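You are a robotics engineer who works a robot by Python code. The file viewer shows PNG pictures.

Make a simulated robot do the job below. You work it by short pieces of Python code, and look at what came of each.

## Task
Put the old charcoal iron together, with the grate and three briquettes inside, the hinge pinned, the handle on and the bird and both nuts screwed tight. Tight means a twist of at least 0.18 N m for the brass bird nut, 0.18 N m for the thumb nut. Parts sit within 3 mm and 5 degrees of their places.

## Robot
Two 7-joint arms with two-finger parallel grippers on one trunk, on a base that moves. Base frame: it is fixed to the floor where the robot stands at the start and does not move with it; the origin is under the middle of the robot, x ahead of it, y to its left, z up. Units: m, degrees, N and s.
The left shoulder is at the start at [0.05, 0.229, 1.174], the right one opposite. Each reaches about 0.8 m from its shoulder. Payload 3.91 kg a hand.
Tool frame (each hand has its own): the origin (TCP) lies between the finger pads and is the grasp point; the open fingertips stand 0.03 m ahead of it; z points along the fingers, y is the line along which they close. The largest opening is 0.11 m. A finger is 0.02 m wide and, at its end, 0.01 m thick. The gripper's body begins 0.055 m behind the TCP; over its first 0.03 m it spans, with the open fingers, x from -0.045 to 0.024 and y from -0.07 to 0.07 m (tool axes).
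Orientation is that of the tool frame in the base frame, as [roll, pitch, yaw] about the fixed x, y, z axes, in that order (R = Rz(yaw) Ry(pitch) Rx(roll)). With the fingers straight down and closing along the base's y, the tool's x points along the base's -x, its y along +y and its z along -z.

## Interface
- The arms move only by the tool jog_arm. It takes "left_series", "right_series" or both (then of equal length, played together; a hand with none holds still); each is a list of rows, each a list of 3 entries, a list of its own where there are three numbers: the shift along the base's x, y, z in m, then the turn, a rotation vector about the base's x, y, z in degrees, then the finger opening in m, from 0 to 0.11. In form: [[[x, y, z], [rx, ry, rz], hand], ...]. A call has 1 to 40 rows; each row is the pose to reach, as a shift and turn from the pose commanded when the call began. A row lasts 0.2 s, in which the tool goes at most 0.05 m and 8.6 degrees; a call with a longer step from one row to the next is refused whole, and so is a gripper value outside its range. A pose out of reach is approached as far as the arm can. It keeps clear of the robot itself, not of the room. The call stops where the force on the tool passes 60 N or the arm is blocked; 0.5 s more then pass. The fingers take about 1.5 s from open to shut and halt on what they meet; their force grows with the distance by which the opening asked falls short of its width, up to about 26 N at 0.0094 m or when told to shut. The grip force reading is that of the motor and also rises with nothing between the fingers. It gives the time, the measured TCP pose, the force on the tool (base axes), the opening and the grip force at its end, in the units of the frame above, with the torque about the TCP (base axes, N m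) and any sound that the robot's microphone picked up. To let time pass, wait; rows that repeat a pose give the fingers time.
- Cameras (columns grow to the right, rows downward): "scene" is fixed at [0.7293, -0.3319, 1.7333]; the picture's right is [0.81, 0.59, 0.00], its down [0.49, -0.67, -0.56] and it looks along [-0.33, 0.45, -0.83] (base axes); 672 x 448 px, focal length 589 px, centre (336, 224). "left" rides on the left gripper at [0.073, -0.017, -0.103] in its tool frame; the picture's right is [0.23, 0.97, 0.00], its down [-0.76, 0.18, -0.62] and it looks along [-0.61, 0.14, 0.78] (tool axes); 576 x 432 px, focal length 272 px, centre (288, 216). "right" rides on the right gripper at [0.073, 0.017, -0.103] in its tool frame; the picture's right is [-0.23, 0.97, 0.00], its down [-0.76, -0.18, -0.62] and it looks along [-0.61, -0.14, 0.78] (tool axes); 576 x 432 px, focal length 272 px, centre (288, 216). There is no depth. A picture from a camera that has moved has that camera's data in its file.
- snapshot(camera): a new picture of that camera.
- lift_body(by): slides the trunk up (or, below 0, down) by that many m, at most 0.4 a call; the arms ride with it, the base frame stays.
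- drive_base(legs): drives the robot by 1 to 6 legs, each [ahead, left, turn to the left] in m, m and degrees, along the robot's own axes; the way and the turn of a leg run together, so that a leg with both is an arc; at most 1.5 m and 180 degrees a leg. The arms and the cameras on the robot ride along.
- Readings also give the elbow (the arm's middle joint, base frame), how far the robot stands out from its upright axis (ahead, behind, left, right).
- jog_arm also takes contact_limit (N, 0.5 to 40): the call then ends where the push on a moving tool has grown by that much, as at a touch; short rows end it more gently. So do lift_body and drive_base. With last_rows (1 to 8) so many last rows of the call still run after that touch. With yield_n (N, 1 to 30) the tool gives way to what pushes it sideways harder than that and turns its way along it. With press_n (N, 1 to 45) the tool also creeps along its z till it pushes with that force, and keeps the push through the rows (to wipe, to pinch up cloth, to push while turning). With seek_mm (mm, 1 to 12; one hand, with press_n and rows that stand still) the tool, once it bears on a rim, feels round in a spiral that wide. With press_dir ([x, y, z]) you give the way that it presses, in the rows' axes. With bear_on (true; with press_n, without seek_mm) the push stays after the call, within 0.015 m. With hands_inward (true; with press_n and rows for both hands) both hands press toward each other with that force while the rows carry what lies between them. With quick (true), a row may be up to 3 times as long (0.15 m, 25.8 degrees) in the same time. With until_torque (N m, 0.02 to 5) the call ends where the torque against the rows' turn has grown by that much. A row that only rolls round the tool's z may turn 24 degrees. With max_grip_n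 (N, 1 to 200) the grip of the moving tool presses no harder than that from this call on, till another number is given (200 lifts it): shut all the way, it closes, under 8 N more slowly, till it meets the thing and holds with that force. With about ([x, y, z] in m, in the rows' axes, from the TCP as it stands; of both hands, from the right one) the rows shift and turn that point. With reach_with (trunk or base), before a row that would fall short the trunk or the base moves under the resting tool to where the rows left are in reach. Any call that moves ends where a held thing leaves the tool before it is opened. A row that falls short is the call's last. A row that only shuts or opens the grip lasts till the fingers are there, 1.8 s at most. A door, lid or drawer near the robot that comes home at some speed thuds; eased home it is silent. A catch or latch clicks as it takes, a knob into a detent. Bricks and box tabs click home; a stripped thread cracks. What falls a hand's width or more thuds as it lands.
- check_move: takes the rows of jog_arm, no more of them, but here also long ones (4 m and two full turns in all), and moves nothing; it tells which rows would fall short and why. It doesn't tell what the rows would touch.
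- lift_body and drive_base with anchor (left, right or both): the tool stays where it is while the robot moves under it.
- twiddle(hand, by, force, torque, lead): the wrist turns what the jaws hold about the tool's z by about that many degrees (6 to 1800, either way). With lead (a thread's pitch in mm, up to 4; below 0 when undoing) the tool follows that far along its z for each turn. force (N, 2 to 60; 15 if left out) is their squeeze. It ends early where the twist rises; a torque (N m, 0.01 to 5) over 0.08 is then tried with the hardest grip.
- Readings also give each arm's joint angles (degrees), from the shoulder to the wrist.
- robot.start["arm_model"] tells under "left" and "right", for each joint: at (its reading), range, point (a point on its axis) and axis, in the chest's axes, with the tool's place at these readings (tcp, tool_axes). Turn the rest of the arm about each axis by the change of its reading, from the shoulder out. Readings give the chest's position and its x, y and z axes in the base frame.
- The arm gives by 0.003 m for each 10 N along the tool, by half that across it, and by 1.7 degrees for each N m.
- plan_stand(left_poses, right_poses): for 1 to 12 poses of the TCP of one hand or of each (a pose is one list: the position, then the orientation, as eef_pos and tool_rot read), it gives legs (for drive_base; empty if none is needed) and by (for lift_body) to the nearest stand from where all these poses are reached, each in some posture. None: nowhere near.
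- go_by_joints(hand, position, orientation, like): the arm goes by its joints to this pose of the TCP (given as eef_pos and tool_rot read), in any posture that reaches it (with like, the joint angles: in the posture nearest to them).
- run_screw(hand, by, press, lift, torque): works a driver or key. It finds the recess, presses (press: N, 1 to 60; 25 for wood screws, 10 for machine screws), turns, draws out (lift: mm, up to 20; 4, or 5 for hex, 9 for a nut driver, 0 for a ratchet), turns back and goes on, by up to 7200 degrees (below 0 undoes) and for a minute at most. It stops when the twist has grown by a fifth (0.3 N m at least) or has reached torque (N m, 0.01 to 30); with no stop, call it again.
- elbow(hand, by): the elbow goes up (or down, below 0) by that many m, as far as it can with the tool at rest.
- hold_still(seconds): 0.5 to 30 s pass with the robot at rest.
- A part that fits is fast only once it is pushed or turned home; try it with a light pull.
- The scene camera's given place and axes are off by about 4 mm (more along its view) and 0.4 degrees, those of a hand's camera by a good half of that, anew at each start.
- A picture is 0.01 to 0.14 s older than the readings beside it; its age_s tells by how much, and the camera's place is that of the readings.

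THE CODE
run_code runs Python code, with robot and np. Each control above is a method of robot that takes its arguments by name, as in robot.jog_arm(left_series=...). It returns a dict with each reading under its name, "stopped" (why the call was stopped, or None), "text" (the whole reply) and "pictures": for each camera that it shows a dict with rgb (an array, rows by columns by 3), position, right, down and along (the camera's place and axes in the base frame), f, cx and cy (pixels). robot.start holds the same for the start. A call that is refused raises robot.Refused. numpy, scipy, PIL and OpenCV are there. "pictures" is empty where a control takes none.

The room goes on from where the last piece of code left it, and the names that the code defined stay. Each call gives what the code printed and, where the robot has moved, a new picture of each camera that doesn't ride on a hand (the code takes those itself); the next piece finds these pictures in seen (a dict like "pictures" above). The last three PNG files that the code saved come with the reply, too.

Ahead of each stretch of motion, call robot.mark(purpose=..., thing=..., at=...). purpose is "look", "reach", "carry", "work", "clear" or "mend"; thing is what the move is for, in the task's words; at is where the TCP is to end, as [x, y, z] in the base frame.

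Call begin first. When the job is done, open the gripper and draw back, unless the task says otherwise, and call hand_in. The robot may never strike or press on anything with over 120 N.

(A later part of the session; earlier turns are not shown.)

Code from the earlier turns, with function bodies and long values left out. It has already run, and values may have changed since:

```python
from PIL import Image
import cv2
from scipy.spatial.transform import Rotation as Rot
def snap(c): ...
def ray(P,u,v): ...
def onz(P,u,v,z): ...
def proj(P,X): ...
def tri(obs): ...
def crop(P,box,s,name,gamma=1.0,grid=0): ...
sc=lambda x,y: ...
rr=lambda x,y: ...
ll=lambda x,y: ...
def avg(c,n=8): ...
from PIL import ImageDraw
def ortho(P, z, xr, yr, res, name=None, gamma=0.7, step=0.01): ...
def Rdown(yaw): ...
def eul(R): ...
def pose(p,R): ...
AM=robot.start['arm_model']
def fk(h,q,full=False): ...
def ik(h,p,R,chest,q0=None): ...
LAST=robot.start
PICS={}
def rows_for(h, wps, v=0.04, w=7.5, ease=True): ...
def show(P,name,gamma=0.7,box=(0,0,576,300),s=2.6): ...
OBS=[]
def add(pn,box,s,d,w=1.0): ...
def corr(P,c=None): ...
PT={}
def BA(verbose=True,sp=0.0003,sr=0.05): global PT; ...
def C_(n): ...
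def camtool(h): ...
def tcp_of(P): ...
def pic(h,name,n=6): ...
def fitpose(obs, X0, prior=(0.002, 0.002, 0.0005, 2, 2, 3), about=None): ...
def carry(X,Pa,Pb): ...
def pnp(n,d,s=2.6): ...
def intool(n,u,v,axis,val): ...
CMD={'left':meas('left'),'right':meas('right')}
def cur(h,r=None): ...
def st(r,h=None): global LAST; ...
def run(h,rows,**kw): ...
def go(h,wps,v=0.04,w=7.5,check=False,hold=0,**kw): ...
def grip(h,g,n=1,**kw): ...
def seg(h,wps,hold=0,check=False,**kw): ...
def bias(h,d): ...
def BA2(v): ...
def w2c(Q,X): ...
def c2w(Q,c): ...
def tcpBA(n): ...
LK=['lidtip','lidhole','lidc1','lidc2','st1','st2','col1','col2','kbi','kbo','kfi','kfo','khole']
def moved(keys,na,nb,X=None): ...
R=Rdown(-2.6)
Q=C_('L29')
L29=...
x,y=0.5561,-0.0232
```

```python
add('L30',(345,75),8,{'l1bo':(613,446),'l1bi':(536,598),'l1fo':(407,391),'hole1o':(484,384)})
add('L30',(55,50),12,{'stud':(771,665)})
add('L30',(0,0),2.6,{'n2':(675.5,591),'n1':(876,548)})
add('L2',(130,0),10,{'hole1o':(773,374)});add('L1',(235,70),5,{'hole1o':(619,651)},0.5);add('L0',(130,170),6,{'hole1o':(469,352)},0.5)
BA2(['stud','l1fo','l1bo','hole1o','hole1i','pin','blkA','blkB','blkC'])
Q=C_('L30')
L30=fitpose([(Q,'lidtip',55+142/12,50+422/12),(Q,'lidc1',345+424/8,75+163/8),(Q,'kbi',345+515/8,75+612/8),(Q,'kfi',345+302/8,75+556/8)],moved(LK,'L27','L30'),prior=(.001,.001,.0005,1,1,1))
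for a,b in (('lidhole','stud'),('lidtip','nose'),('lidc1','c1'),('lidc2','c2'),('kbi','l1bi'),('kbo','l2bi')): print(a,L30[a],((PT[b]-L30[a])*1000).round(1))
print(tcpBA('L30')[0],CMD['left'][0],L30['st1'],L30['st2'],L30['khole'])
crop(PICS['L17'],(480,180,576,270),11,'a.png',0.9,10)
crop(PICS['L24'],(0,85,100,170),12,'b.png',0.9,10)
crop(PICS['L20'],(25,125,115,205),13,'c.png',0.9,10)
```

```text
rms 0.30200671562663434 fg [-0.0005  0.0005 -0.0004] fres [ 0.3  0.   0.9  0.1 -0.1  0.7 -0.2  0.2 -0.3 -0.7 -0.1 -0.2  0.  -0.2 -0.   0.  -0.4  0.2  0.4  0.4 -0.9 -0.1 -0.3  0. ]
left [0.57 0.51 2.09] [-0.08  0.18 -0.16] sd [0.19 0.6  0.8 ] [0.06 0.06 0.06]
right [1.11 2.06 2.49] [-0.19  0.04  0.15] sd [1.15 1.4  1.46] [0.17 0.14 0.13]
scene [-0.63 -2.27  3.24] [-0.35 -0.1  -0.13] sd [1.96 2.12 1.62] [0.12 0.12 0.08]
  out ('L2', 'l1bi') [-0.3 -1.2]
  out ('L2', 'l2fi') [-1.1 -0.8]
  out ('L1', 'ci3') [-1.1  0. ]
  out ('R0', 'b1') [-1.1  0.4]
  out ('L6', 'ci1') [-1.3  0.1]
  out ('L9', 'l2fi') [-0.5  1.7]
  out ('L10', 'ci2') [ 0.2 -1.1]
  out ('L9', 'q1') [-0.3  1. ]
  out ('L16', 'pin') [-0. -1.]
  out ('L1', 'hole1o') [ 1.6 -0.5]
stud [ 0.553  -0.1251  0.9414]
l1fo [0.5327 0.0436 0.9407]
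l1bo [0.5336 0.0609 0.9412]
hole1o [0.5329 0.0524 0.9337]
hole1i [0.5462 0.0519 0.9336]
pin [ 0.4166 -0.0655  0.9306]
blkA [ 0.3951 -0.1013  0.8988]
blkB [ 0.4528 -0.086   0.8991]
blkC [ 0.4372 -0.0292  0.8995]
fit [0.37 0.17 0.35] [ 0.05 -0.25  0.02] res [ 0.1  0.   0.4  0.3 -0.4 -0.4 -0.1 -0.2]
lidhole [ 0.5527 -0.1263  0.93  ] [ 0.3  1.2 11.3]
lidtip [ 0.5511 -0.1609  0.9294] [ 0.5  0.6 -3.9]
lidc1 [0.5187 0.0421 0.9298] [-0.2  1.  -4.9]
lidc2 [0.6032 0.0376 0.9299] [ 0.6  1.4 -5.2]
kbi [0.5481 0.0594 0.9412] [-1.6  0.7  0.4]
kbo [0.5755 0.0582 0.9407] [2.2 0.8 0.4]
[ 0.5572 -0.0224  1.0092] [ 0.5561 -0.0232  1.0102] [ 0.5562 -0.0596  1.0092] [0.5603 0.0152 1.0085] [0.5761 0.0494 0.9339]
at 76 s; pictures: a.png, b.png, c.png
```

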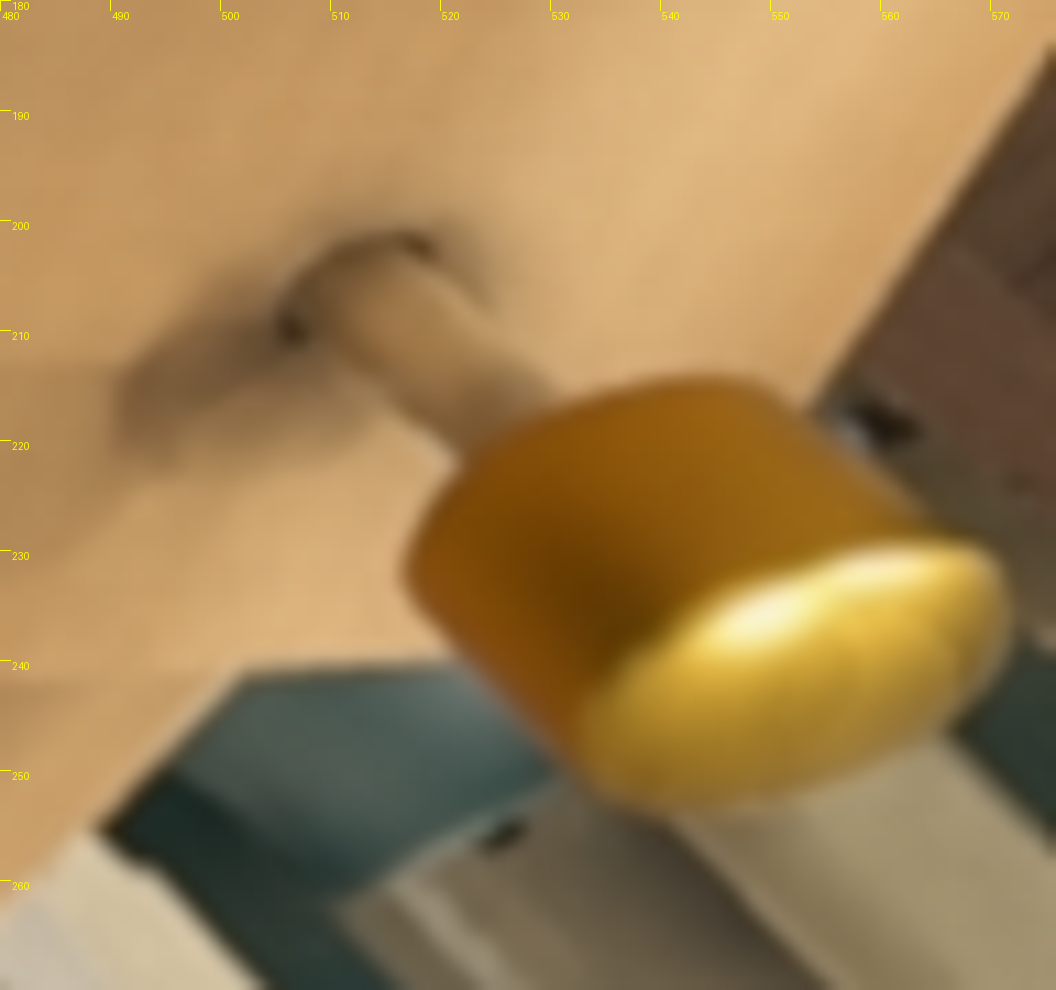

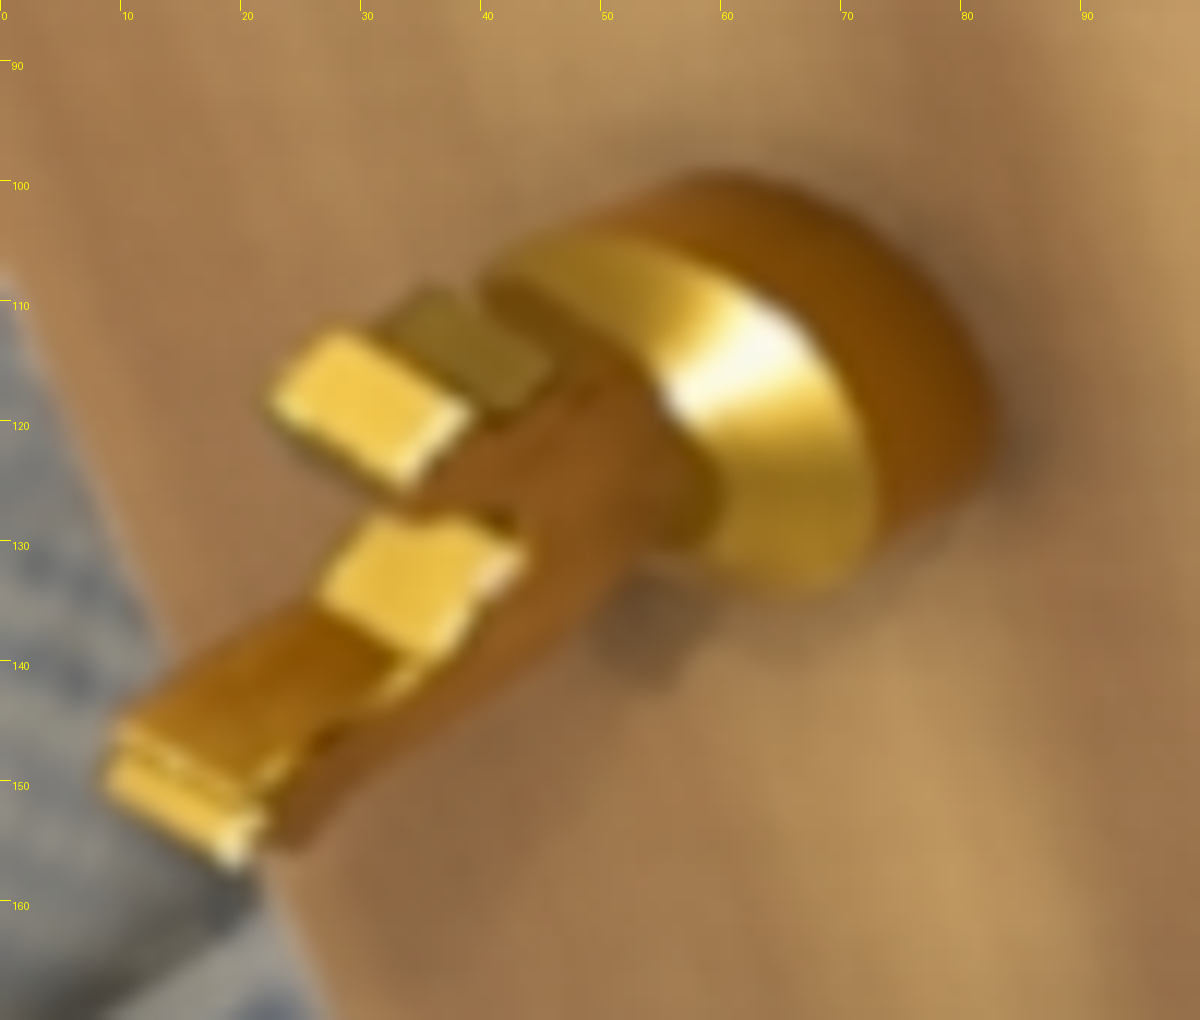

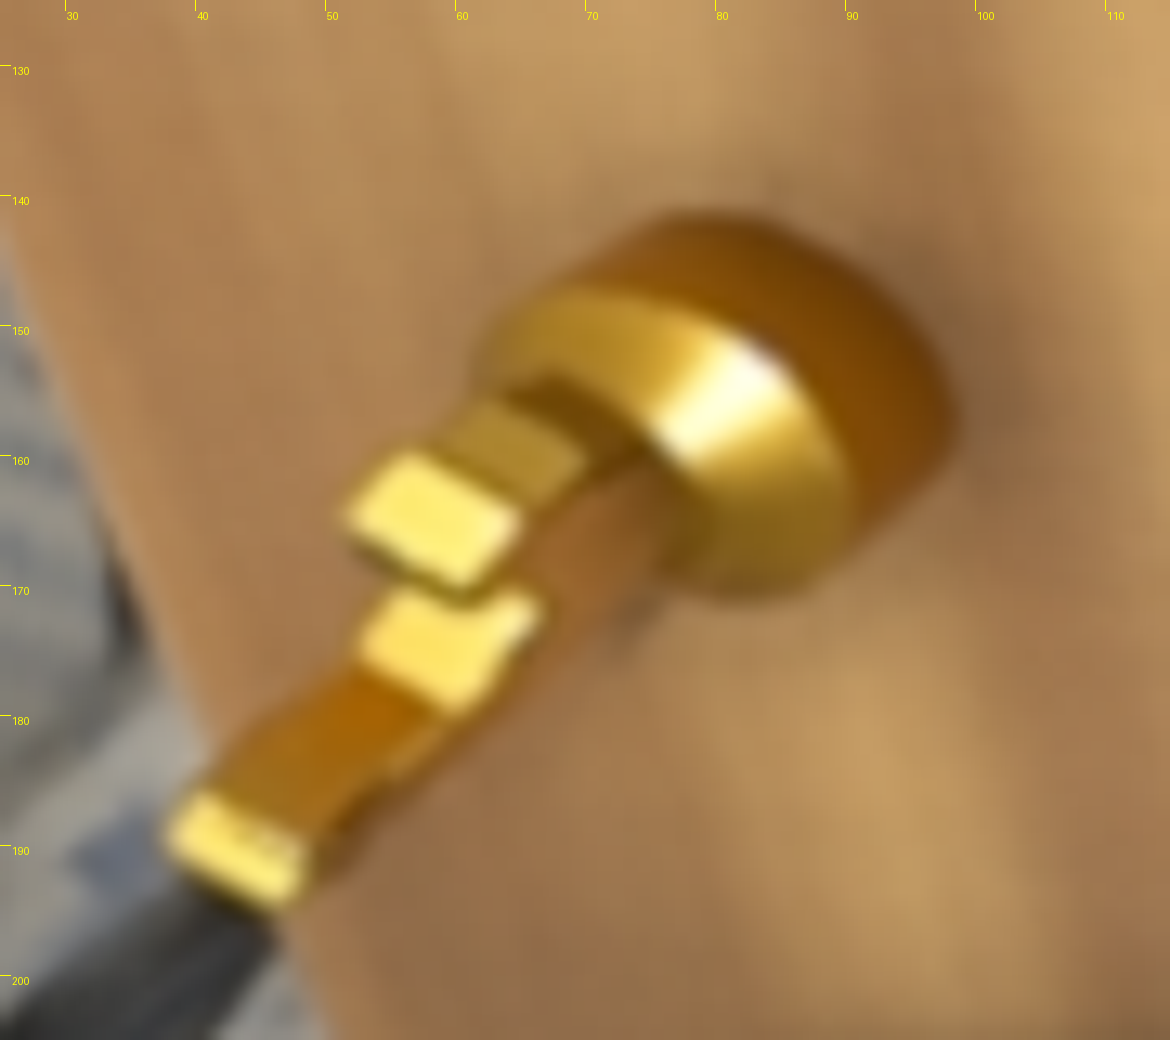

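```python
r=run('left',[[[0.0004,0.0011,0],[0,0,0],0.0],[[0.0004,0.0011,-0.0008],[0,0,0],0.0]])
pic('left','L31')
def track(na,nb,u,v,w=8,s=12):
    A=cv2.cvtColor(PICS[na]['rgb'].astype(np.float32),cv2.COLOR_RGB2GRAY);B=cv2.cvtColor(PICS[nb]['rgb'].astype(np.float32),cv2.COLOR_RGB2GRAY)
    k=8;T=cv2.resize(cv2.getRectSubPix(A,(2*w+1,2*w+1),(u-.5,v-.5)),None,fx=k,fy=k,interpolation=cv2.INTER_CUBIC)
    I=cv2.resize(cv2.getRectSubPix(B,(2*(w+s)+1,2*(w+s)+1),(u-.5,v-.5)),None,fx=k,fy=k,interpolation=cv2.INTER_CUBIC)
    m=cv2.matchTemplate(I,T,cv2.TM_CCOEFF_NORMED);_,mx,_,(x,y)=cv2.minMaxLoc(m);return u+x/k-s,v+y/k-s,mx
for o in [o for o in OBS if o[0]=='L30']+[('L30','lidtip',66.8,85.2),('L30','lidc1',398,95.4)]:
    u,v,m=track('L30','L31',o[2],o[3],5,4);print(o[1],round(u-o[2],2),round(v-o[3],2),round(m,2))
crop(PICS['L31'],(55,50,155,120),12,'b.png',0.6,10)
crop(PICS['L31'],(345,75,435,205),8,'c.png',0.6,10)
```

```text
left pos [ 0.5582 -0.0221  1.0086] err [ 1.7 -0.  -0.8] rot [-179.89   -0.13  177.48] F [-0.1, 0.9, -1.9] M [-0.06, 0.16, -0.05] gap 0.0796 grip 25.9 q [102.8, 50.8, -102.0, 101.0, -82.3, 86.5, -103.4]
  t 76.4 stopped: None
l1bo -1.25 -1.25 1.0
l1bi -0.88 -0.75 0.93
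l1fo -1.38 -1.38 0.99
hole1o -1.0 -0.88 0.99
stud -2.38 -1.25 0.98
n2 -1.0 -0.5 1.0
n1 -0.88 -0.62 1.0
lidtip -0.12 -0.25 1.0
lidc1 -0.12 0.38 0.99
at 76 s; pictures: scene, b.png, c.png
```

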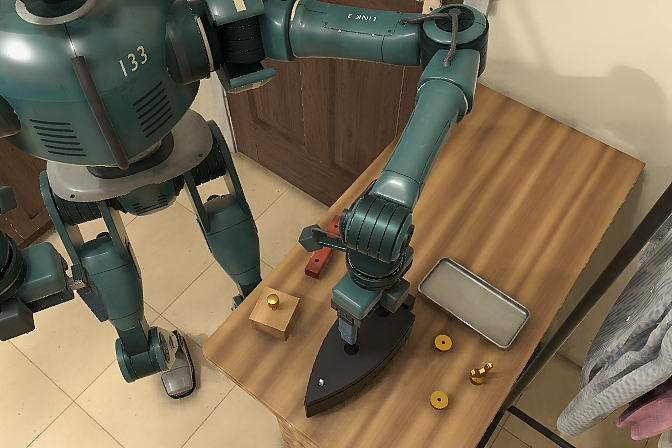

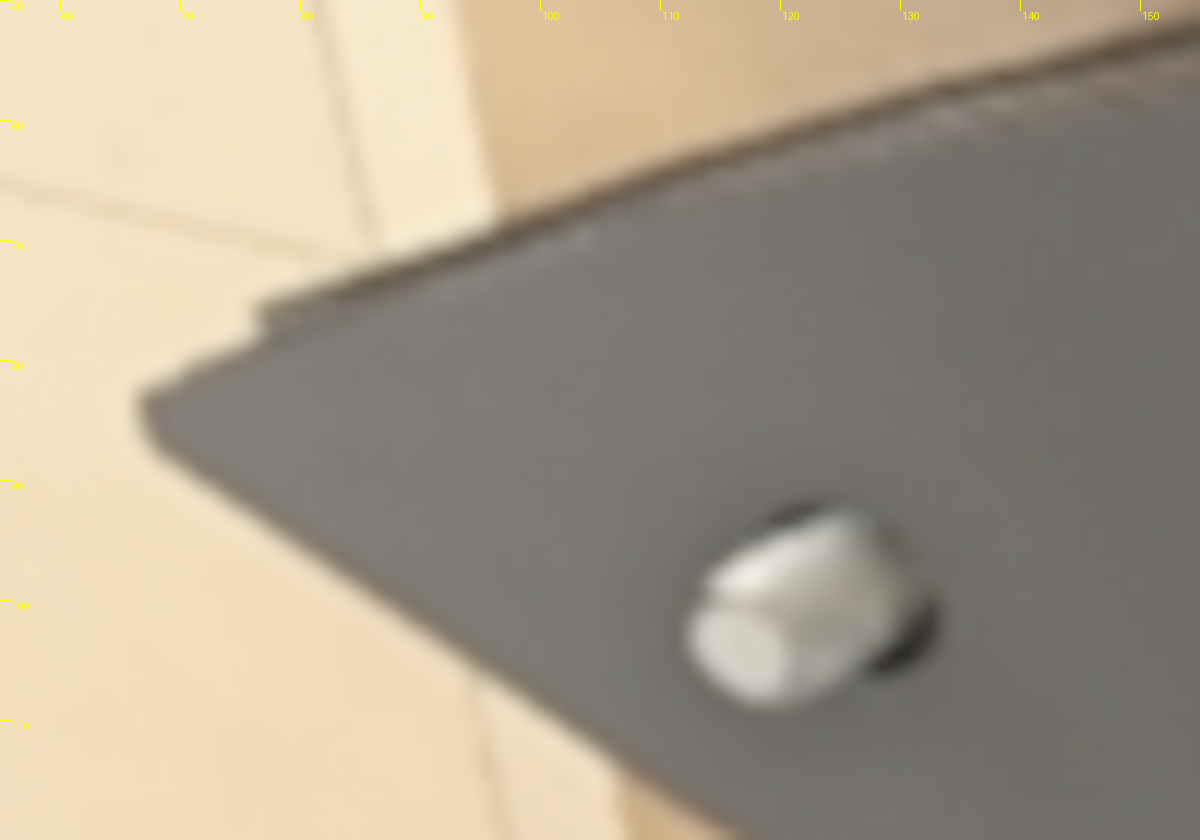

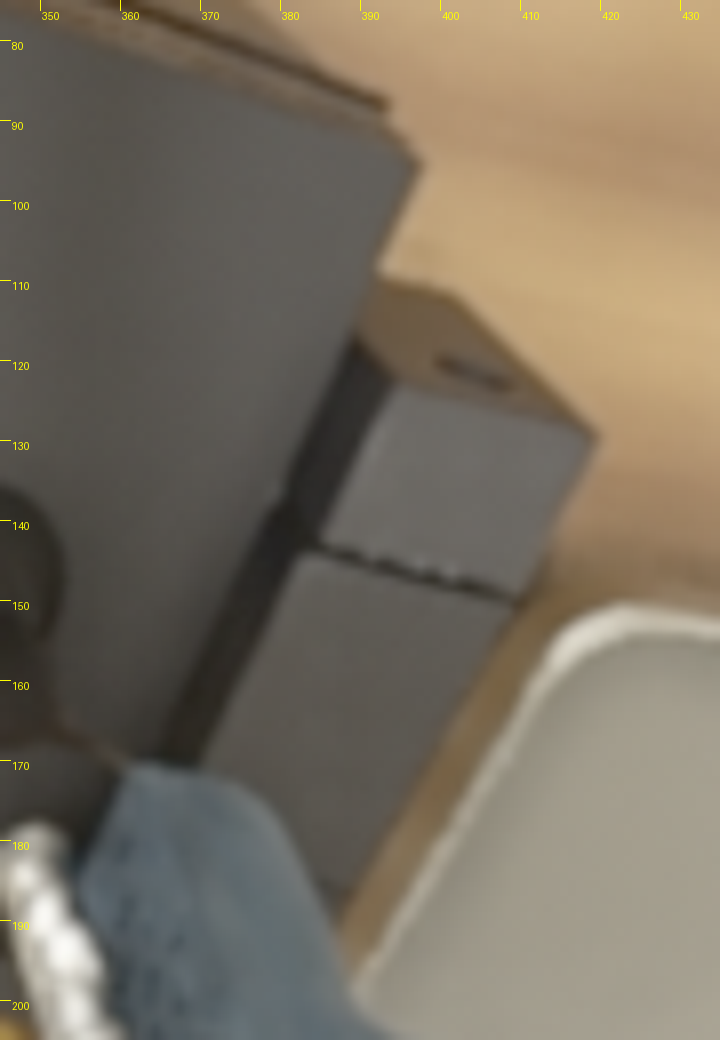

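```python
def circle(c,a,r,n=48):
    a=np.array(a,float);a/=np.linalg.norm(a);u=np.cross(a,[0.3,0.9,0.1]);u/=np.linalg.norm(u);v=np.cross(a,u);t=np.linspace(0,2*np.pi,n,endpoint=False)
    return np.array(c)+r*(np.outer(np.cos(t),u)+np.outer(np.sin(t),v))
def overlay(Q,box,s,curves,name=None,gamma=0.8,closed=True):
    im=crop(Q,box,s,'/tmp/t.bmp',gamma,10);d=ImageDraw.Draw(im)
    for c in curves:
        uv=(proj(Q,np.atleast_2d(c))-box[:2])*s
        if len(uv)==1: x,y=uv[0];d.line([(x-6,y),(x+6,y)],fill=(0,255,255));d.line([(x,y-6),(x,y+6)],fill=(0,255,255))
        else: d.line([tuple(p) for p in uv]+[tuple(uv[0])],fill=(0,255,255))
    if name: im.save(name)
    return im
def multi(names,X,curves,name,half=0.025,px=480,gamma=0.8,cols=3):
    ims=[]
    for n in names:
        Q=C_(n);u,v=proj(Q,X);h=int(max(8,half*Q['f']/((X-Q['position'])@Q['along'])*1.15));box=(int(u)-h,int(v)-h,int(u)+h,int(v)+h)
        im=overlay(Q,box,px/(2*h),curves,None,gamma).resize((px,px));ImageDraw.Draw(im).text((px-40,px-14),n,fill=(255,255,255));ims.append(np.array(im))
    while len(ims)%cols: ims.append(np.zeros_like(ims[0]))
    Image.fromarray(np.vstack([np.hstack(ims[i:i+cols]) for i in range(0,len(ims),cols)])).save(name)
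c=np.array([0.4164,-0.0652,0]);Z=np.array([0,0,1.])
cv=[circle(c+Z*0.9175,Z,0.009),circle(c+Z*0.9305,Z,0.009),circle(c+Z*0.899,Z,0.0025),circle(c+Z*0.908,Z,0.0025)]
multi(['L17','L16','L20','L6','L12','S0'],c+Z*0.917,cv,'a.png')
```

```text
at 76 s; pictures: a.png
```

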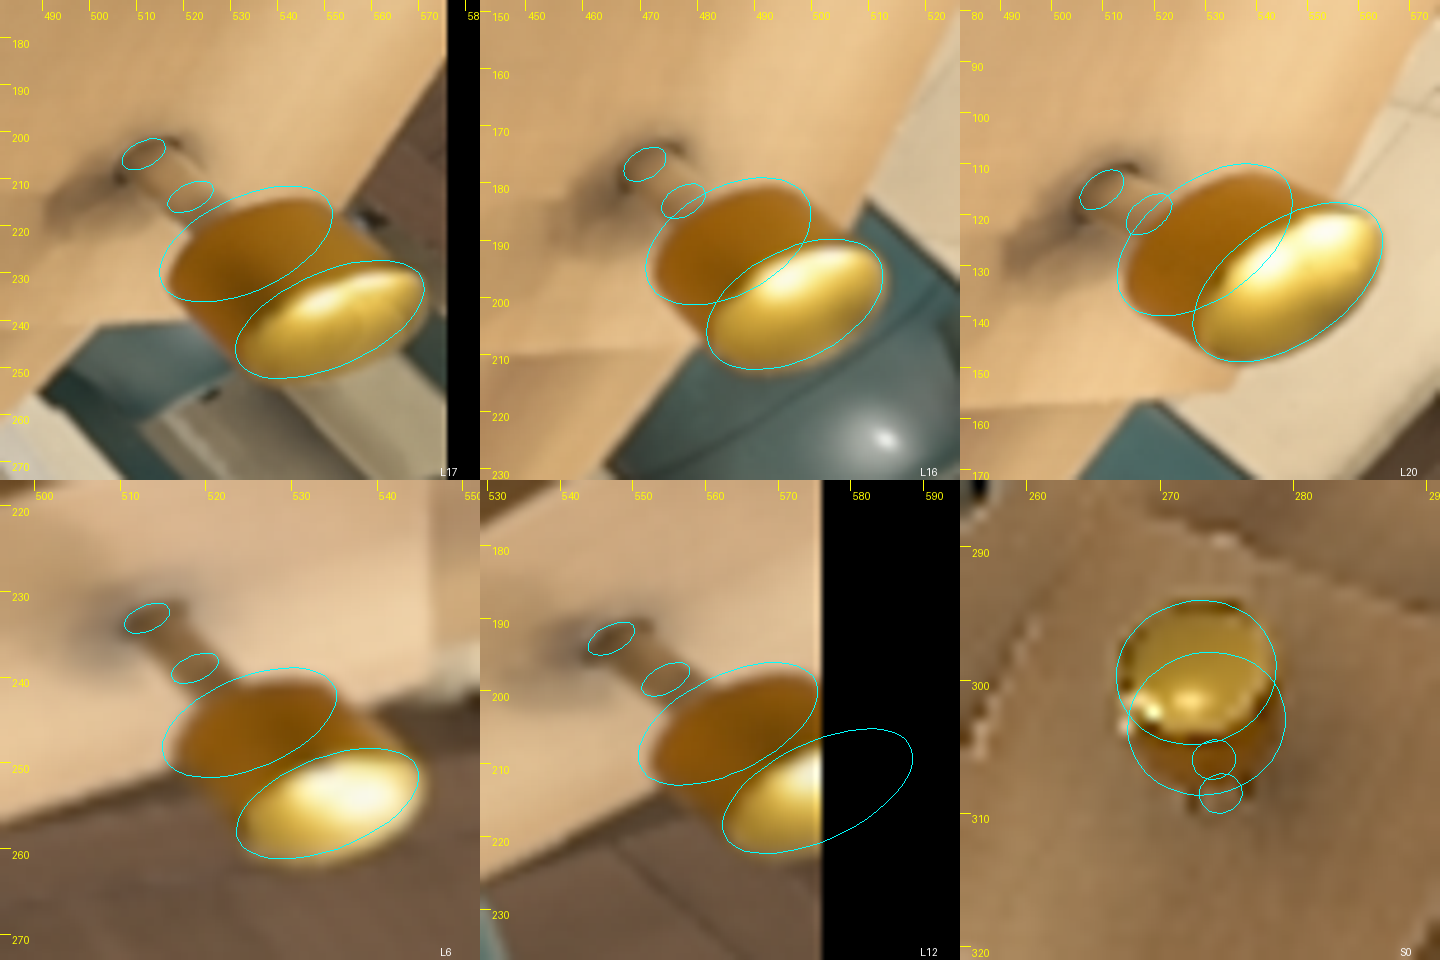

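```python
beta=np.radians(60);a_t=np.array([np.sin(beta),0,np.cos(beta)]);d_t=np.array([-np.cos(beta),0,np.sin(beta)]);g_t=np.array([0.0058,0,0.0232])
def Rpin(a,d):
    a=np.array(a,float);d=np.array(d,float)
    return Rot.from_matrix(np.array([a,np.cross(d,a),d]).T@np.array([a_t,[0,1,0],d_t]))
G=np.array([0.4163,-0.0652,0.9255])
th=np.radians(-2.8);AX=np.array([np.cos(th),np.sin(th),0]);AY=np.array([-np.sin(th),np.cos(th),0])
HO=np.array([0.5331,0.0524,0.9336])
CA=np.array(LAST['chest axes']).T;CP=np.array(LAST['chest position'])
def ikw(h,p,R,q0): return ik(h,CA.T@(p-CP),Rot.from_matrix(CA.T)*R,np.zeros(3),q0)
def simpath(h,rows,q0,start=None,every=3):
    p0,R0=start or CMD[h];q=np.array(q0)
    for i,r_ in enumerate(rows):
        q,e=ikw(h,p0+r_[0],Rot.from_rotvec(r_[1],degrees=True)*R0,q)
        if i%every==0 or i==len(rows)-1: pts=fk(h,q,True)[2];print(i,q.round(),round(e,1),'elbow',(CP+CA@pts[3]).round(2),'wrist',(CP+CA@pts[5]).round(2))
    return q
phi=np.radians(38);Rins=Rpin(AX,-np.sin(phi)*AY-np.cos(phi)*Z)
Tpre=HO-AX*(0.006+0.06+0.015)-Rins.apply(g_t);Tend=HO-AX*0.006-Rins.apply(g_t)
print(Tpre,Tend,eul(Rins))
for ud in (10,30,50):
    u=np.array([np.cos(np.radians(ud)),np.sin(np.radians(ud)),0]);Rp_=Rpin(-Z,u);Tp=G-Rp_.apply(g_t)
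    print('u',ud,Tp,eul(Rp_),np.degrees((Rins*Rp_.inv()).magnitude()),(Rins*Rp_.inv()).as_rotvec())
    W=[(Tp-Rp_.apply([0,0,0.05])+Z*0.02,Rp_,0.04),(Tp,Rp_)]
    go('right',W,check=True)
    W+=[(Tp+Z*0.07,Rp_),(Tpre+Z*0.05,Rins),(Tpre,Rins),(Tend,Rins)]
    simpath('right',rows_for('right',W),LAST['right_joint angles'],every=5)
    p0,R0=CMD['right'];print(robot.check_move(right_series=[[(w[0]-p0).tolist(),(w[1]*R0.inv()).as_rotvec(degrees=True).tolist(),0.04] for w in W])['text'])
```

```text
[0.4361 0.0677 0.9471] [0.511  0.0641 0.9471] [137.94477220578966, -23.20395638930192, 16.767874466710055]
u 10 [ 0.3994 -0.0682  0.9421] [-180.0, 60.00000000000001, -170.0] 162.2533318136735 [ 1.9539 -0.5382 -1.9779]
13 right hand would fall short: row 13 (row 13: the arm would meet the robot's body; short by 0.007 m and 0.0 degrees; another posture of the arm reaches the last pose; with reach_with the robot looks for a place from which the rows are in reach)
0 [ 100.   36.  -72.  111.  -77.  107. -104.] 0.0 elbow [ 0.1  -0.49  1.22] wrist [ 0.3  -0.29  1.32]
5 [  91.   25.  -82.  134. -118.   88.  -93.] 0.0 elbow [ 0.15 -0.46  1.18] wrist [ 0.23 -0.18  1.21]
10 [ 125.  -21. -134.  127. -162.   65.  -30.] 2.3 elbow [ 0.23 -0.23  1.33] wrist [ 0.22 -0.1   1.06]
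15 [ 126.  -19. -124.  123. -151.   71.  -24.] 0.0 elbow [ 0.23 -0.24  1.33] wrist [ 0.23 -0.06  1.09]
20 [  99.  -21. -113.  111. -153.  100.  -15.] 0.0 elbow [ 0.27 -0.25  1.21] wrist [0.24 0.02 1.07]
25 [  79.  -21. -102.  101. -162.  113.   -0.] 36.9 elbow [ 0.26 -0.25  1.12] wrist [0.26 0.05 1.08]
30 [  73.  -21.  -95.   95. -159.  113.   28.] 85.5 elbow [ 0.26 -0.24  1.09] wrist [0.3  0.05 1.1 ]
35 [  68.  -21.  -91.   92. -152.  113.   58.] 108.0 elbow [ 0.25 -0.24  1.07] wrist [0.31 0.05 1.1 ]
38 [  66.  -21.  -90.   82. -158.  104.   51.] 121.5 elbow [ 0.25 -0.24  1.06] wrist [0.36 0.04 1.08]
right hand would fall short: row 2, 4, 5, 6 (row 2: the arm would meet the robot's body; short by 0.011 m and 0.0 degrees; no clear posture reaches the last pose from here; it does with the base 0.0 m ahead and 0.2 to the left; with reach_with the robot looks for a place from which the rows are in reach)
u 30 [ 0.4014 -0.0738  0.9421] [-180.0, 60.00000000000001, -149.99999999999997] 176.32367593498526 [ 2.1675 -0.2049 -2.1749]
14 every row is in reach
0 [  99.   36.  -72.  110.  -76.  107. -105.] 0.0 elbow [ 0.1  -0.49  1.22] wrist [ 0.3  -0.3   1.32]
5 [  88.   34.  -76.  131. -106.   83. -110.] 0.0 elbow [ 0.11 -0.49  1.17] wrist [ 0.24 -0.23  1.23]
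10 [  72.   29.  -90.  135. -153.   60. -119.] 0.0 elbow [ 0.12 -0.47  1.08] wrist [ 0.22 -0.18  1.1 ]
15 [  58.   18.  -79.  126. -159.   62. -128.] 0.0 elbow [ 0.14 -0.41  1.02] wrist [ 0.25 -0.15  1.1 ]
20 [ 125.  -21. -127.  123. -162.   73.   -6.] 14.9 elbow [ 0.23 -0.23  1.33] wrist [ 0.23 -0.06  1.07]
25 [  97.  -21. -115.  111. -162.  100.   -2.] 5.8 elbow [ 0.27 -0.25  1.2 ] wrist [0.23 0.01 1.05]
30 [  82.  -21. -104.  102. -162.  112.   13.] 46.7 elbow [ 0.27 -0.25  1.13] wrist [0.26 0.05 1.08]
35 [  71.  -21.  -94.   94. -162.  113.   35.] 91.5 elbow [ 0.25 -0.24  1.08] wrist [0.3  0.06 1.09]
40 [  61.  -21.  -91.   89. -162.  112.   53.] 107.6 elbow [ 0.24 -0.23  1.03] wrist [0.32 0.06 1.07]
42 [  66.  -21.  -90.   82. -158.  104.   51.] 121.5 elbow [ 0.25 -0.24  1.06] wrist [0.36 0.04 1.08]
right hand would fall short: row 4, 5, 6 (row 4: joint 2, 5 at its end (1 is at the shoulder); short by 0.055 m and 69.0 degrees; no clear posture reaches the last pose from here; it does with the base 0.0 m ahead and 0.2 to the left; with reach_with the robot looks for a place from which the rows are in reach)
u 50 [ 0.4052 -0.0784  0.9421] [179.99999999999997, 59.999999999999986, -130.00000000000003] 169.54940950502498 [-2.0944 -0.1685  2.0837]
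16 every row is in reach
0 [  99.   36.  -72.  109.  -76.  107. -106.] 0.0 elbow [ 0.1  -0.49  1.22] wrist [ 0.3  -0.3   1.33]
5 [  87.   37.  -71.  126.  -97.   82. -123.] 0.0 elbow [ 0.1  -0.5   1.17] wrist [ 0.26 -0.26  1.24]
10 [  71.   37.  -78.  129. -120.   52. -148.] 0.0 elbow [ 0.09 -0.49  1.09] wrist [ 0.26 -0.24  1.14]
15 [  65.   25.  -84.  117. -125.   37. -165.] 0.0 elbow [ 0.13 -0.45  1.05] wrist [ 0.3  -0.2   1.08]
20 [ 139.  -14. -142.  107. -108.  -21. -141.] 0.0 elbow [ 0.18 -0.25  1.39] wrist [ 0.35 -0.16  1.15]
25 [ 144.  -21. -137.   98. -162.  -28. -110.] 34.9 elbow [ 0.18 -0.2   1.39] wrist [ 0.37 -0.11  1.19]
30 [ 157.  -21. -136.  107. -162.  -27. -136.] 143.0 elbow [ 0.13 -0.17  1.43] wrist [ 0.33 -0.1   1.22]
35 [ 168.  -21. -133.  116. -162.  -17. -168.] 232.3 elbow [ 0.08 -0.15  1.45] wrist [ 0.29 -0.09  1.23]
40 [ 168.  -21. -129.  122. -162.   -5. -170.] 319.5 elbow [ 0.08 -0.15  1.45] wrist [ 0.26 -0.08  1.21]
42 [ 168.  -21. -131.  117. -162.   -8. -170.] 340.2 elbow [ 0.08 -0.15  1.45] wrist [ 0.28 -0.09  1.23]
right hand would fall short: row 4, 5, 6 (row 4: joint 5 at its end (1 is at the shoulder); short by 0.112 m and 152.0 degrees; no clear posture reaches the last pose from here; it does with the base 0.0 m ahead and 0.2 to the left; with reach_with the robot looks for a place from which the rows are in reach)
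at 76 s; pictures: scene
```

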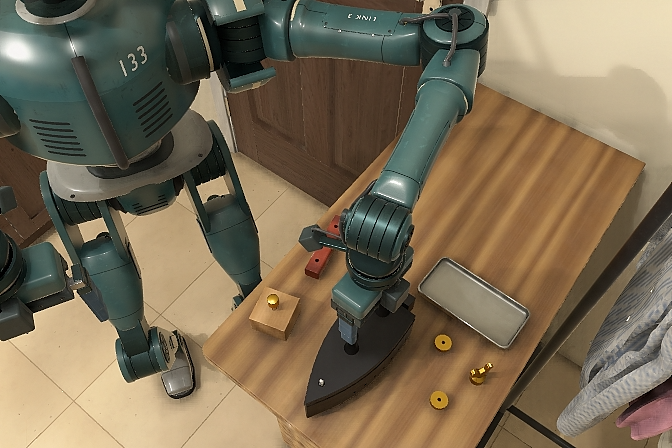

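```python
CP0=CP.copy();CA0=CA.copy()
def setstand(x,y,z,hd):
    global CP,CA;CP=np.array([x,y,z]);CA=Rot.from_euler('z',hd,degrees=True).as_matrix()
rng=np.random.default_rng(0)
def best(h,p,R,n=10):
    lo,hi=np.array(AM[h]['range']).T;out=[]
    for i in range(n):
        q0=np.array([rng.uniform(20,140),rng.uniform(10,100),rng.uniform(-130,-30),100,rng.uniform(-140,0),rng.uniform(20,100),rng.uniform(-150,150)])
        q,e=ikw(h,p,R,q0)
        if e<1: out.append((np.minimum(q-lo,hi-q).min(),q))
    if not out: return None
    m,q=max(out,key=lambda o:o[0]);return round(m),q.round(),(CP+CA@fk(h,q,True)[2][3]).round(2)
def setb(b):
    global a_t,d_t;b=np.radians(b);a_t=np.array([np.sin(b),0,np.cos(b)]);d_t=np.array([-np.cos(b),0,np.sin(b)])
for h,stand,us in (('left',(0.032,0.002,1.174,-30),(-90,-120)),('left',(0.032,0.002,1.27,-30),(-90,-120)),('right',(0.032,0.002,1.174,5),(50,80)),('right',(0.032,0.08,1.174,20),(60,90)),('right',(0.032,0.002,1.174,30),(90,))):
    setstand(*stand)
    for b in (60,70):
        setb(b);print(h,stand,b)
        for ph in (0,35):
            phi=np.radians(ph);Ri=Rpin(AX,-np.sin(phi)*AY-np.cos(phi)*Z)
            print('  phi',ph,best(h,HO-AX*0.076-Ri.apply(g_t),Ri,6),best(h,HO-AX*0.006-Ri.apply(g_t),Ri,4))
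        for ud in us:
            Rp_=Rpin(-Z,[np.cos(np.radians(ud)),np.sin(np.radians(ud)),0]);print('  u',ud,best(h,G-Rp_.apply(g_t),Rp_,6))
```

```text
left (0.032, 0.002, 1.174, -30) 60
  phi 0 None (7, array([  90.,   68., -104.,  137., -130.,   85.,  101.]), array([0.45, 0.35, 1.17]))
  phi 35 None (5, array([  99.,   93., -122.,  139., -143.,   41.,  106.]), array([0.35, 0.44, 1.16]))
  u -90 (5, array([  80.,   78., -113.,  135., -128.,    9., -167.]), array([0.41, 0.39, 1.15]))
  u -120 (28, array([ 47.,  70., -67., 116., -54.,  46., 107.]), array([0.42, 0.37, 1.09]))
left (0.032, 0.002, 1.174, -30) 70
  phi 0 None (13, array([ 103.,   67., -114.,  131., -115.,   79.,   95.]), array([0.45, 0.35, 1.2 ]))
  phi 35 None (10, array([ 118.,   94., -136.,  134., -115.,   40.,   82.]), array([0.35, 0.44, 1.16]))
  u -90 (12, array([ 26.,  78., -62., 132., -60.,   5., 116.]), array([0.38, 0.41, 1.11]))
  u -120 (32, array([ 28.,  66., -49., 112., -46.,  50.,  96.]), array([0.39, 0.38, 1.06]))
left (0.032, 0.002, 1.27, -30) 60
  phi 0 (4, array([  99.,   49., -143.,  140., -149.,   77.,  136.]), array([0.49, 0.26, 1.29])) (15, array([  82.,   63., -117.,  129., -146.,   75.,  110.]), array([0.46, 0.33, 1.24]))
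  phi 35 (4, array([ -36.,   29.,    8.,  140., -151.,   57.,   54.]), array([0.14, 0.38, 1.04])) (15, array([  74.,   83., -118.,  129.,    4.,  -33.,  -48.]), array([0.39, 0.41, 1.25]))
  u -90 (22, array([  57.,   70., -105.,  122.,  -37.,   -4.,   91.]), array([0.42, 0.37, 1.2 ]))
  u -120 (22, array([  81.,   60., -125.,  105.,  -13.,   31.,   62.]), array([0.46, 0.32, 1.23]))
left (0.032, 0.002, 1.27, -30) 70
  phi 0 (7, array([  85.,   62., -120.,  137., -137.,   77.,  114.]), array([0.46, 0.33, 1.25])) (19, array([  78.,   65., -106.,  125., -131.,   73.,   98.]), array([0.45, 0.34, 1.23]))
  phi 35 (7, array([  74.,   88., -120.,  137.,   15.,  -31.,  -59.]), array([0.37, 0.43, 1.25])) (19, array([ -16.,   29.,   13.,  125., -132.,   74.,   41.]), array([0.22, 0.33, 1.  ]))
  u -90 (27, array([  4.,  64., -47., 117., -44.,  11.,  85.]), array([0.35, 0.4 , 1.12]))
  u -120 (45, array([ 26.,  59., -58.,  99., -43.,  49.,  80.]), array([0.39, 0.36, 1.12]))
right (0.032, 0.002, 1.174, 5) 60
  phi 0 (23, array([ 113.,    0., -121.,  111., -107.,   67.,  123.]), array([ 0.39, -0.18,  1.29])) (33, array([  95.,   10., -106.,  100., -118.,   79.,  103.]), array([ 0.41, -0.23,  1.2 ]))
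  phi 35 (6, array([ 104.,  -17., -120.,   87.,  -94.,   97.,   98.]), array([ 0.38, -0.09,  1.24])) (12, array([  94.,  -11., -113.,   75., -109.,  102.,   84.]), array([ 0.39, -0.12,  1.19]))
  u 50 (3, array([  88.,   64., -125.,  141.,   -9.,  -35.,   85.]), array([ 0.27, -0.48,  1.16]))
  u 80 (19, array([   3.,   32.,   -8.,  125., -101.,   74.,  137.]), array([ 0.15, -0.38,  0.91]))
right (0.032, 0.002, 1.174, 5) 70
  phi 0 (32, array([ 100.,    9., -107.,  106., -105.,   78.,  108.]), array([ 0.41, -0.23,  1.22])) (34, array([  94.,   11., -102.,   94., -107.,   79.,   94.]), array([ 0.41, -0.24,  1.19]))
  phi 35 (7, array([ 103.,  -16., -118.,   80.,  -87.,   98.,   92.]), array([ 0.38, -0.09,  1.23])) (10, array([  94.,  -13., -111.,   66., -102.,  104.,   79.]), array([ 0.39, -0.11,  1.19]))
  u 50 (5, array([  77.,   67., -122.,  139.,  -37.,  -34.,  102.]), array([ 0.26, -0.49,  1.13]))
  u 80 (22, array([  79.,   69., -114.,  122.,   -4.,   16.,   65.]), array([ 0.25, -0.49,  1.14]))
right (0.032, 0.08, 1.174, 20) 60
  phi 0 (8, array([ 116.,   31., -130.,  136., -119.,   75.,  132.]), array([ 0.44, -0.17,  1.28])) (19, array([ 104.,   42., -118.,  125., -122.,   78.,  112.]), array([ 0.45, -0.22,  1.22]))
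  phi 35 (17, array([ 112.,    8., -130.,  116.,  -93.,   92.,  115.]), array([ 0.44, -0.04,  1.28])) (15, array([ 111.,   13., -132.,  107.,  -98.,   91.,  102.]), array([ 0.45, -0.07,  1.27]))
  u 60 (3, array([  70.,  111., -112.,  141.,  -13.,    2.,   71.]), array([ 0.18, -0.43,  1.2 ]))
  u 90 (20, array([  80.,  102., -111.,  124.,  -33.,   39.,   84.]), array([ 0.22, -0.42,  1.18]))
right (0.032, 0.08, 1.174, 20) 70
  phi 0 (13, array([  76.,   45.,  -85.,  131., -120.,   99.,  106.]), array([ 0.44, -0.23,  1.12])) (24, array([ 111.,   41., -123.,  119., -106.,   69.,  103.]), array([ 0.44, -0.22,  1.25]))
  phi 35 (11, array([ 101.,   17., -117.,  111.,  -94.,  104.,  108.]), array([ 0.46, -0.09,  1.22])) (2, array([  90.,   24., -104.,  100., -109.,  113.,   92.]), array([ 0.47, -0.12,  1.17]))
  u 60 (7, array([ 35., 106., -92., 137.,  67.,  26., -12.]), array([ 0.23, -0.42,  1.23]))
  u 90 (25, array([  69.,  100., -108.,  119.,  -10.,   43.,   60.]), array([ 0.23, -0.42,  1.18]))
right (0.032, 0.002, 1.174, 30) 60
  phi 0 (12, array([ 117.,   25., -131.,  132., -112.,   75.,  140.]), array([ 0.47, -0.14,  1.29])) (21, array([  92.,   43., -104.,  123., -123.,   91.,  115.]), array([ 0.5 , -0.22,  1.18]))
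  phi 35 (8, array([ 100.,   14., -118.,  110.,  -96.,  107.,  117.]), array([ 0.48, -0.07,  1.22])) (15, array([ 104.,   17., -124.,  102.,  -98.,  100.,  105.]), array([ 0.48, -0.09,  1.24]))
  u 90 (10, array([  3., 111., -53., 134.,  29.,  23.,  28.]), array([ 0.34, -0.42,  1.27]))
right (0.032, 0.002, 1.174, 30) 70
  phi 0 (16, array([ 104.,   38., -114.,  128., -108.,   83.,  125.]), array([ 0.49, -0.2 ,  1.23])) (26, array([ 89.,  46., -97., 118.,  66., -89., -74.]), array([ 0.49, -0.24,  1.17]))
  phi 35 (18, array([ 108.,   12., -124.,  105.,  -82.,   97.,  111.]), array([ 0.47, -0.07,  1.26])) (10, array([  99.,   21., -116.,   96.,  -95.,  105.,   99.]), array([ 0.49, -0.1 ,  1.21]))
  u 90 (15, array([  82.,  107., -124.,  129.,   -9.,   30.,   58.]), array([ 0.28, -0.47,  1.17]))
at 76 s; pictures: none, as the robot has not moved
```

```python
CA=CA0.copy();CP=CP0+[0,0,0.105]
for b,ph in ((60,35),(64,35),(64,25)):
    setb(b);phi=np.radians(ph);Rins=Rpin(AX,-np.sin(phi)*AY-np.cos(phi)*Z)
    Tpre=HO-AX*0.076-Rins.apply(g_t);Tend=HO-AX*0.006-Rins.apply(g_t)
    print(b,ph,robot.plan_stand(left_poses=[pose(Tpre,Rins),pose(Tend,Rins)])['text'].replace('\n',' '),'|',robot.plan_stand(left_poses=[pose(Tpre+Z*0.03,Rins)])['text'].replace('\n',' '),best('left',Tpre,Rins,6),best('left',Tpre+Z*0.03,Rins,6))
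    for ud in (-90,-105,-120):
        Rp_=Rpin(-Z,[np.cos(np.radians(ud)),np.sin(np.radians(ud)),0]);Tp=G-Rp_.apply(g_t)
        print('   ',ud,robot.plan_stand(left_poses=[pose(Tp,Rp_),pose(Tp+Z*0.06,Rp_)])['text'].replace('\n',' '),best('left',Tp,Rp_,6),'cam',Tp+Rp_.apply([0.073,-0.017,-0.103]))
# camera housing corners in the tool frame from two scene pictures
for n,pn in (('S7','L7'),('S3','L3'),('S28','L28')):
    p,R_=tcpBA(pn);Q=corr(PICS[n]);c,A=camtool('left')
    cs=[np.array([p+R_.apply(c+A@[sx*0.014,sy*0.014,zz]) for sx,sy in ((1,1),(1,-1),(-1,-1),(-1,1))]) for zz in (0,-0.025)]
    u,v=proj(Q,p+R_.apply(c));overlay(Q,(int(u)-50,int(v)-45,int(u)+50,int(v)+45),7,cs,n+'.png')
```

```text
60 35 legs: [] by: 0.1 | legs: [] by: 0.1 (6, array([ -23.,  -17.,   27.,  138., -151.,   80.,    8.]), array([0.06, 0.16, 0.99])) None
    -90 legs: [] by: 0.0 (23, array([   2.,   61.,  -40.,  121., -103.,   21.,  143.]), array([0.34, 0.4 , 1.12])) cam [0.3993 0.0777 0.9304]
    -105 legs: [] by: 0.0 (31, array([ 41.,  68., -81., 113., -51.,  21.,  97.]), array([0.41, 0.37, 1.18])) cam [0.4369 0.0772 0.9304]
    -120 legs: [] by: 0.0 (40, array([ 41.,  62., -75., 104., -50.,  41.,  90.]), array([0.42, 0.35, 1.16])) cam [0.473  0.067  0.9304]
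64 35 legs: [] by: 0.1 | legs: [] by: 0.1 (6, array([ -34.,   30.,    9.,  138., -145.,   59.,   52.]), array([0.15, 0.38, 1.05])) (2, array([  58.,   89., -104.,  142.,    6.,  -38.,  -52.]), array([0.36, 0.43, 1.26]))
    -90 legs: [] by: 0.0 (25, array([ 24.,  68., -70., 119., -65.,   4., 111.]), array([0.38, 0.39, 1.16])) cam [0.3993 0.0777 0.9204]
    -105 legs: [] by: 0.0 (33, array([  5.,  58., -38., 111., -69.,  37., 104.]), array([0.34, 0.38, 1.1 ])) cam [0.4369 0.0772 0.9204]
    -120 legs: [] by: 0.0 (42, array([ 33.,  61., -67., 102., -48.,  45.,  85.]), array([0.41, 0.35, 1.14])) cam [0.473  0.067  0.9204]
64 25 legs: [] by: 0.1 | legs: [[-0.075, 0.0, 0.0]] by: 0.0 (4, array([  55.,   81., -101.,  140.,   11.,  -51.,  -58.]), array([0.39, 0.41, 1.23])) None
    -90 legs: [] by: 0.0 (25, array([ 28.,  69., -75., 119., -49.,   3.,  96.]), array([0.39, 0.39, 1.17])) cam [0.3993 0.0777 0.9204]
    -105 legs: [] by: 0.0 (33, array([ 32.,  67., -72., 111., -43.,  24.,  86.]), array([0.4 , 0.38, 1.16])) cam [0.4369 0.0772 0.9204]
    -120 legs: [] by: 0.0 (42, array([  5.,  43., -22., 102., -76.,  68., 100.]), array([0.33, 0.33, 1.05])) cam [0.473  0.067  0.9204]
at 76 s; pictures: scene, S7.png, S3.png, S28.png
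```

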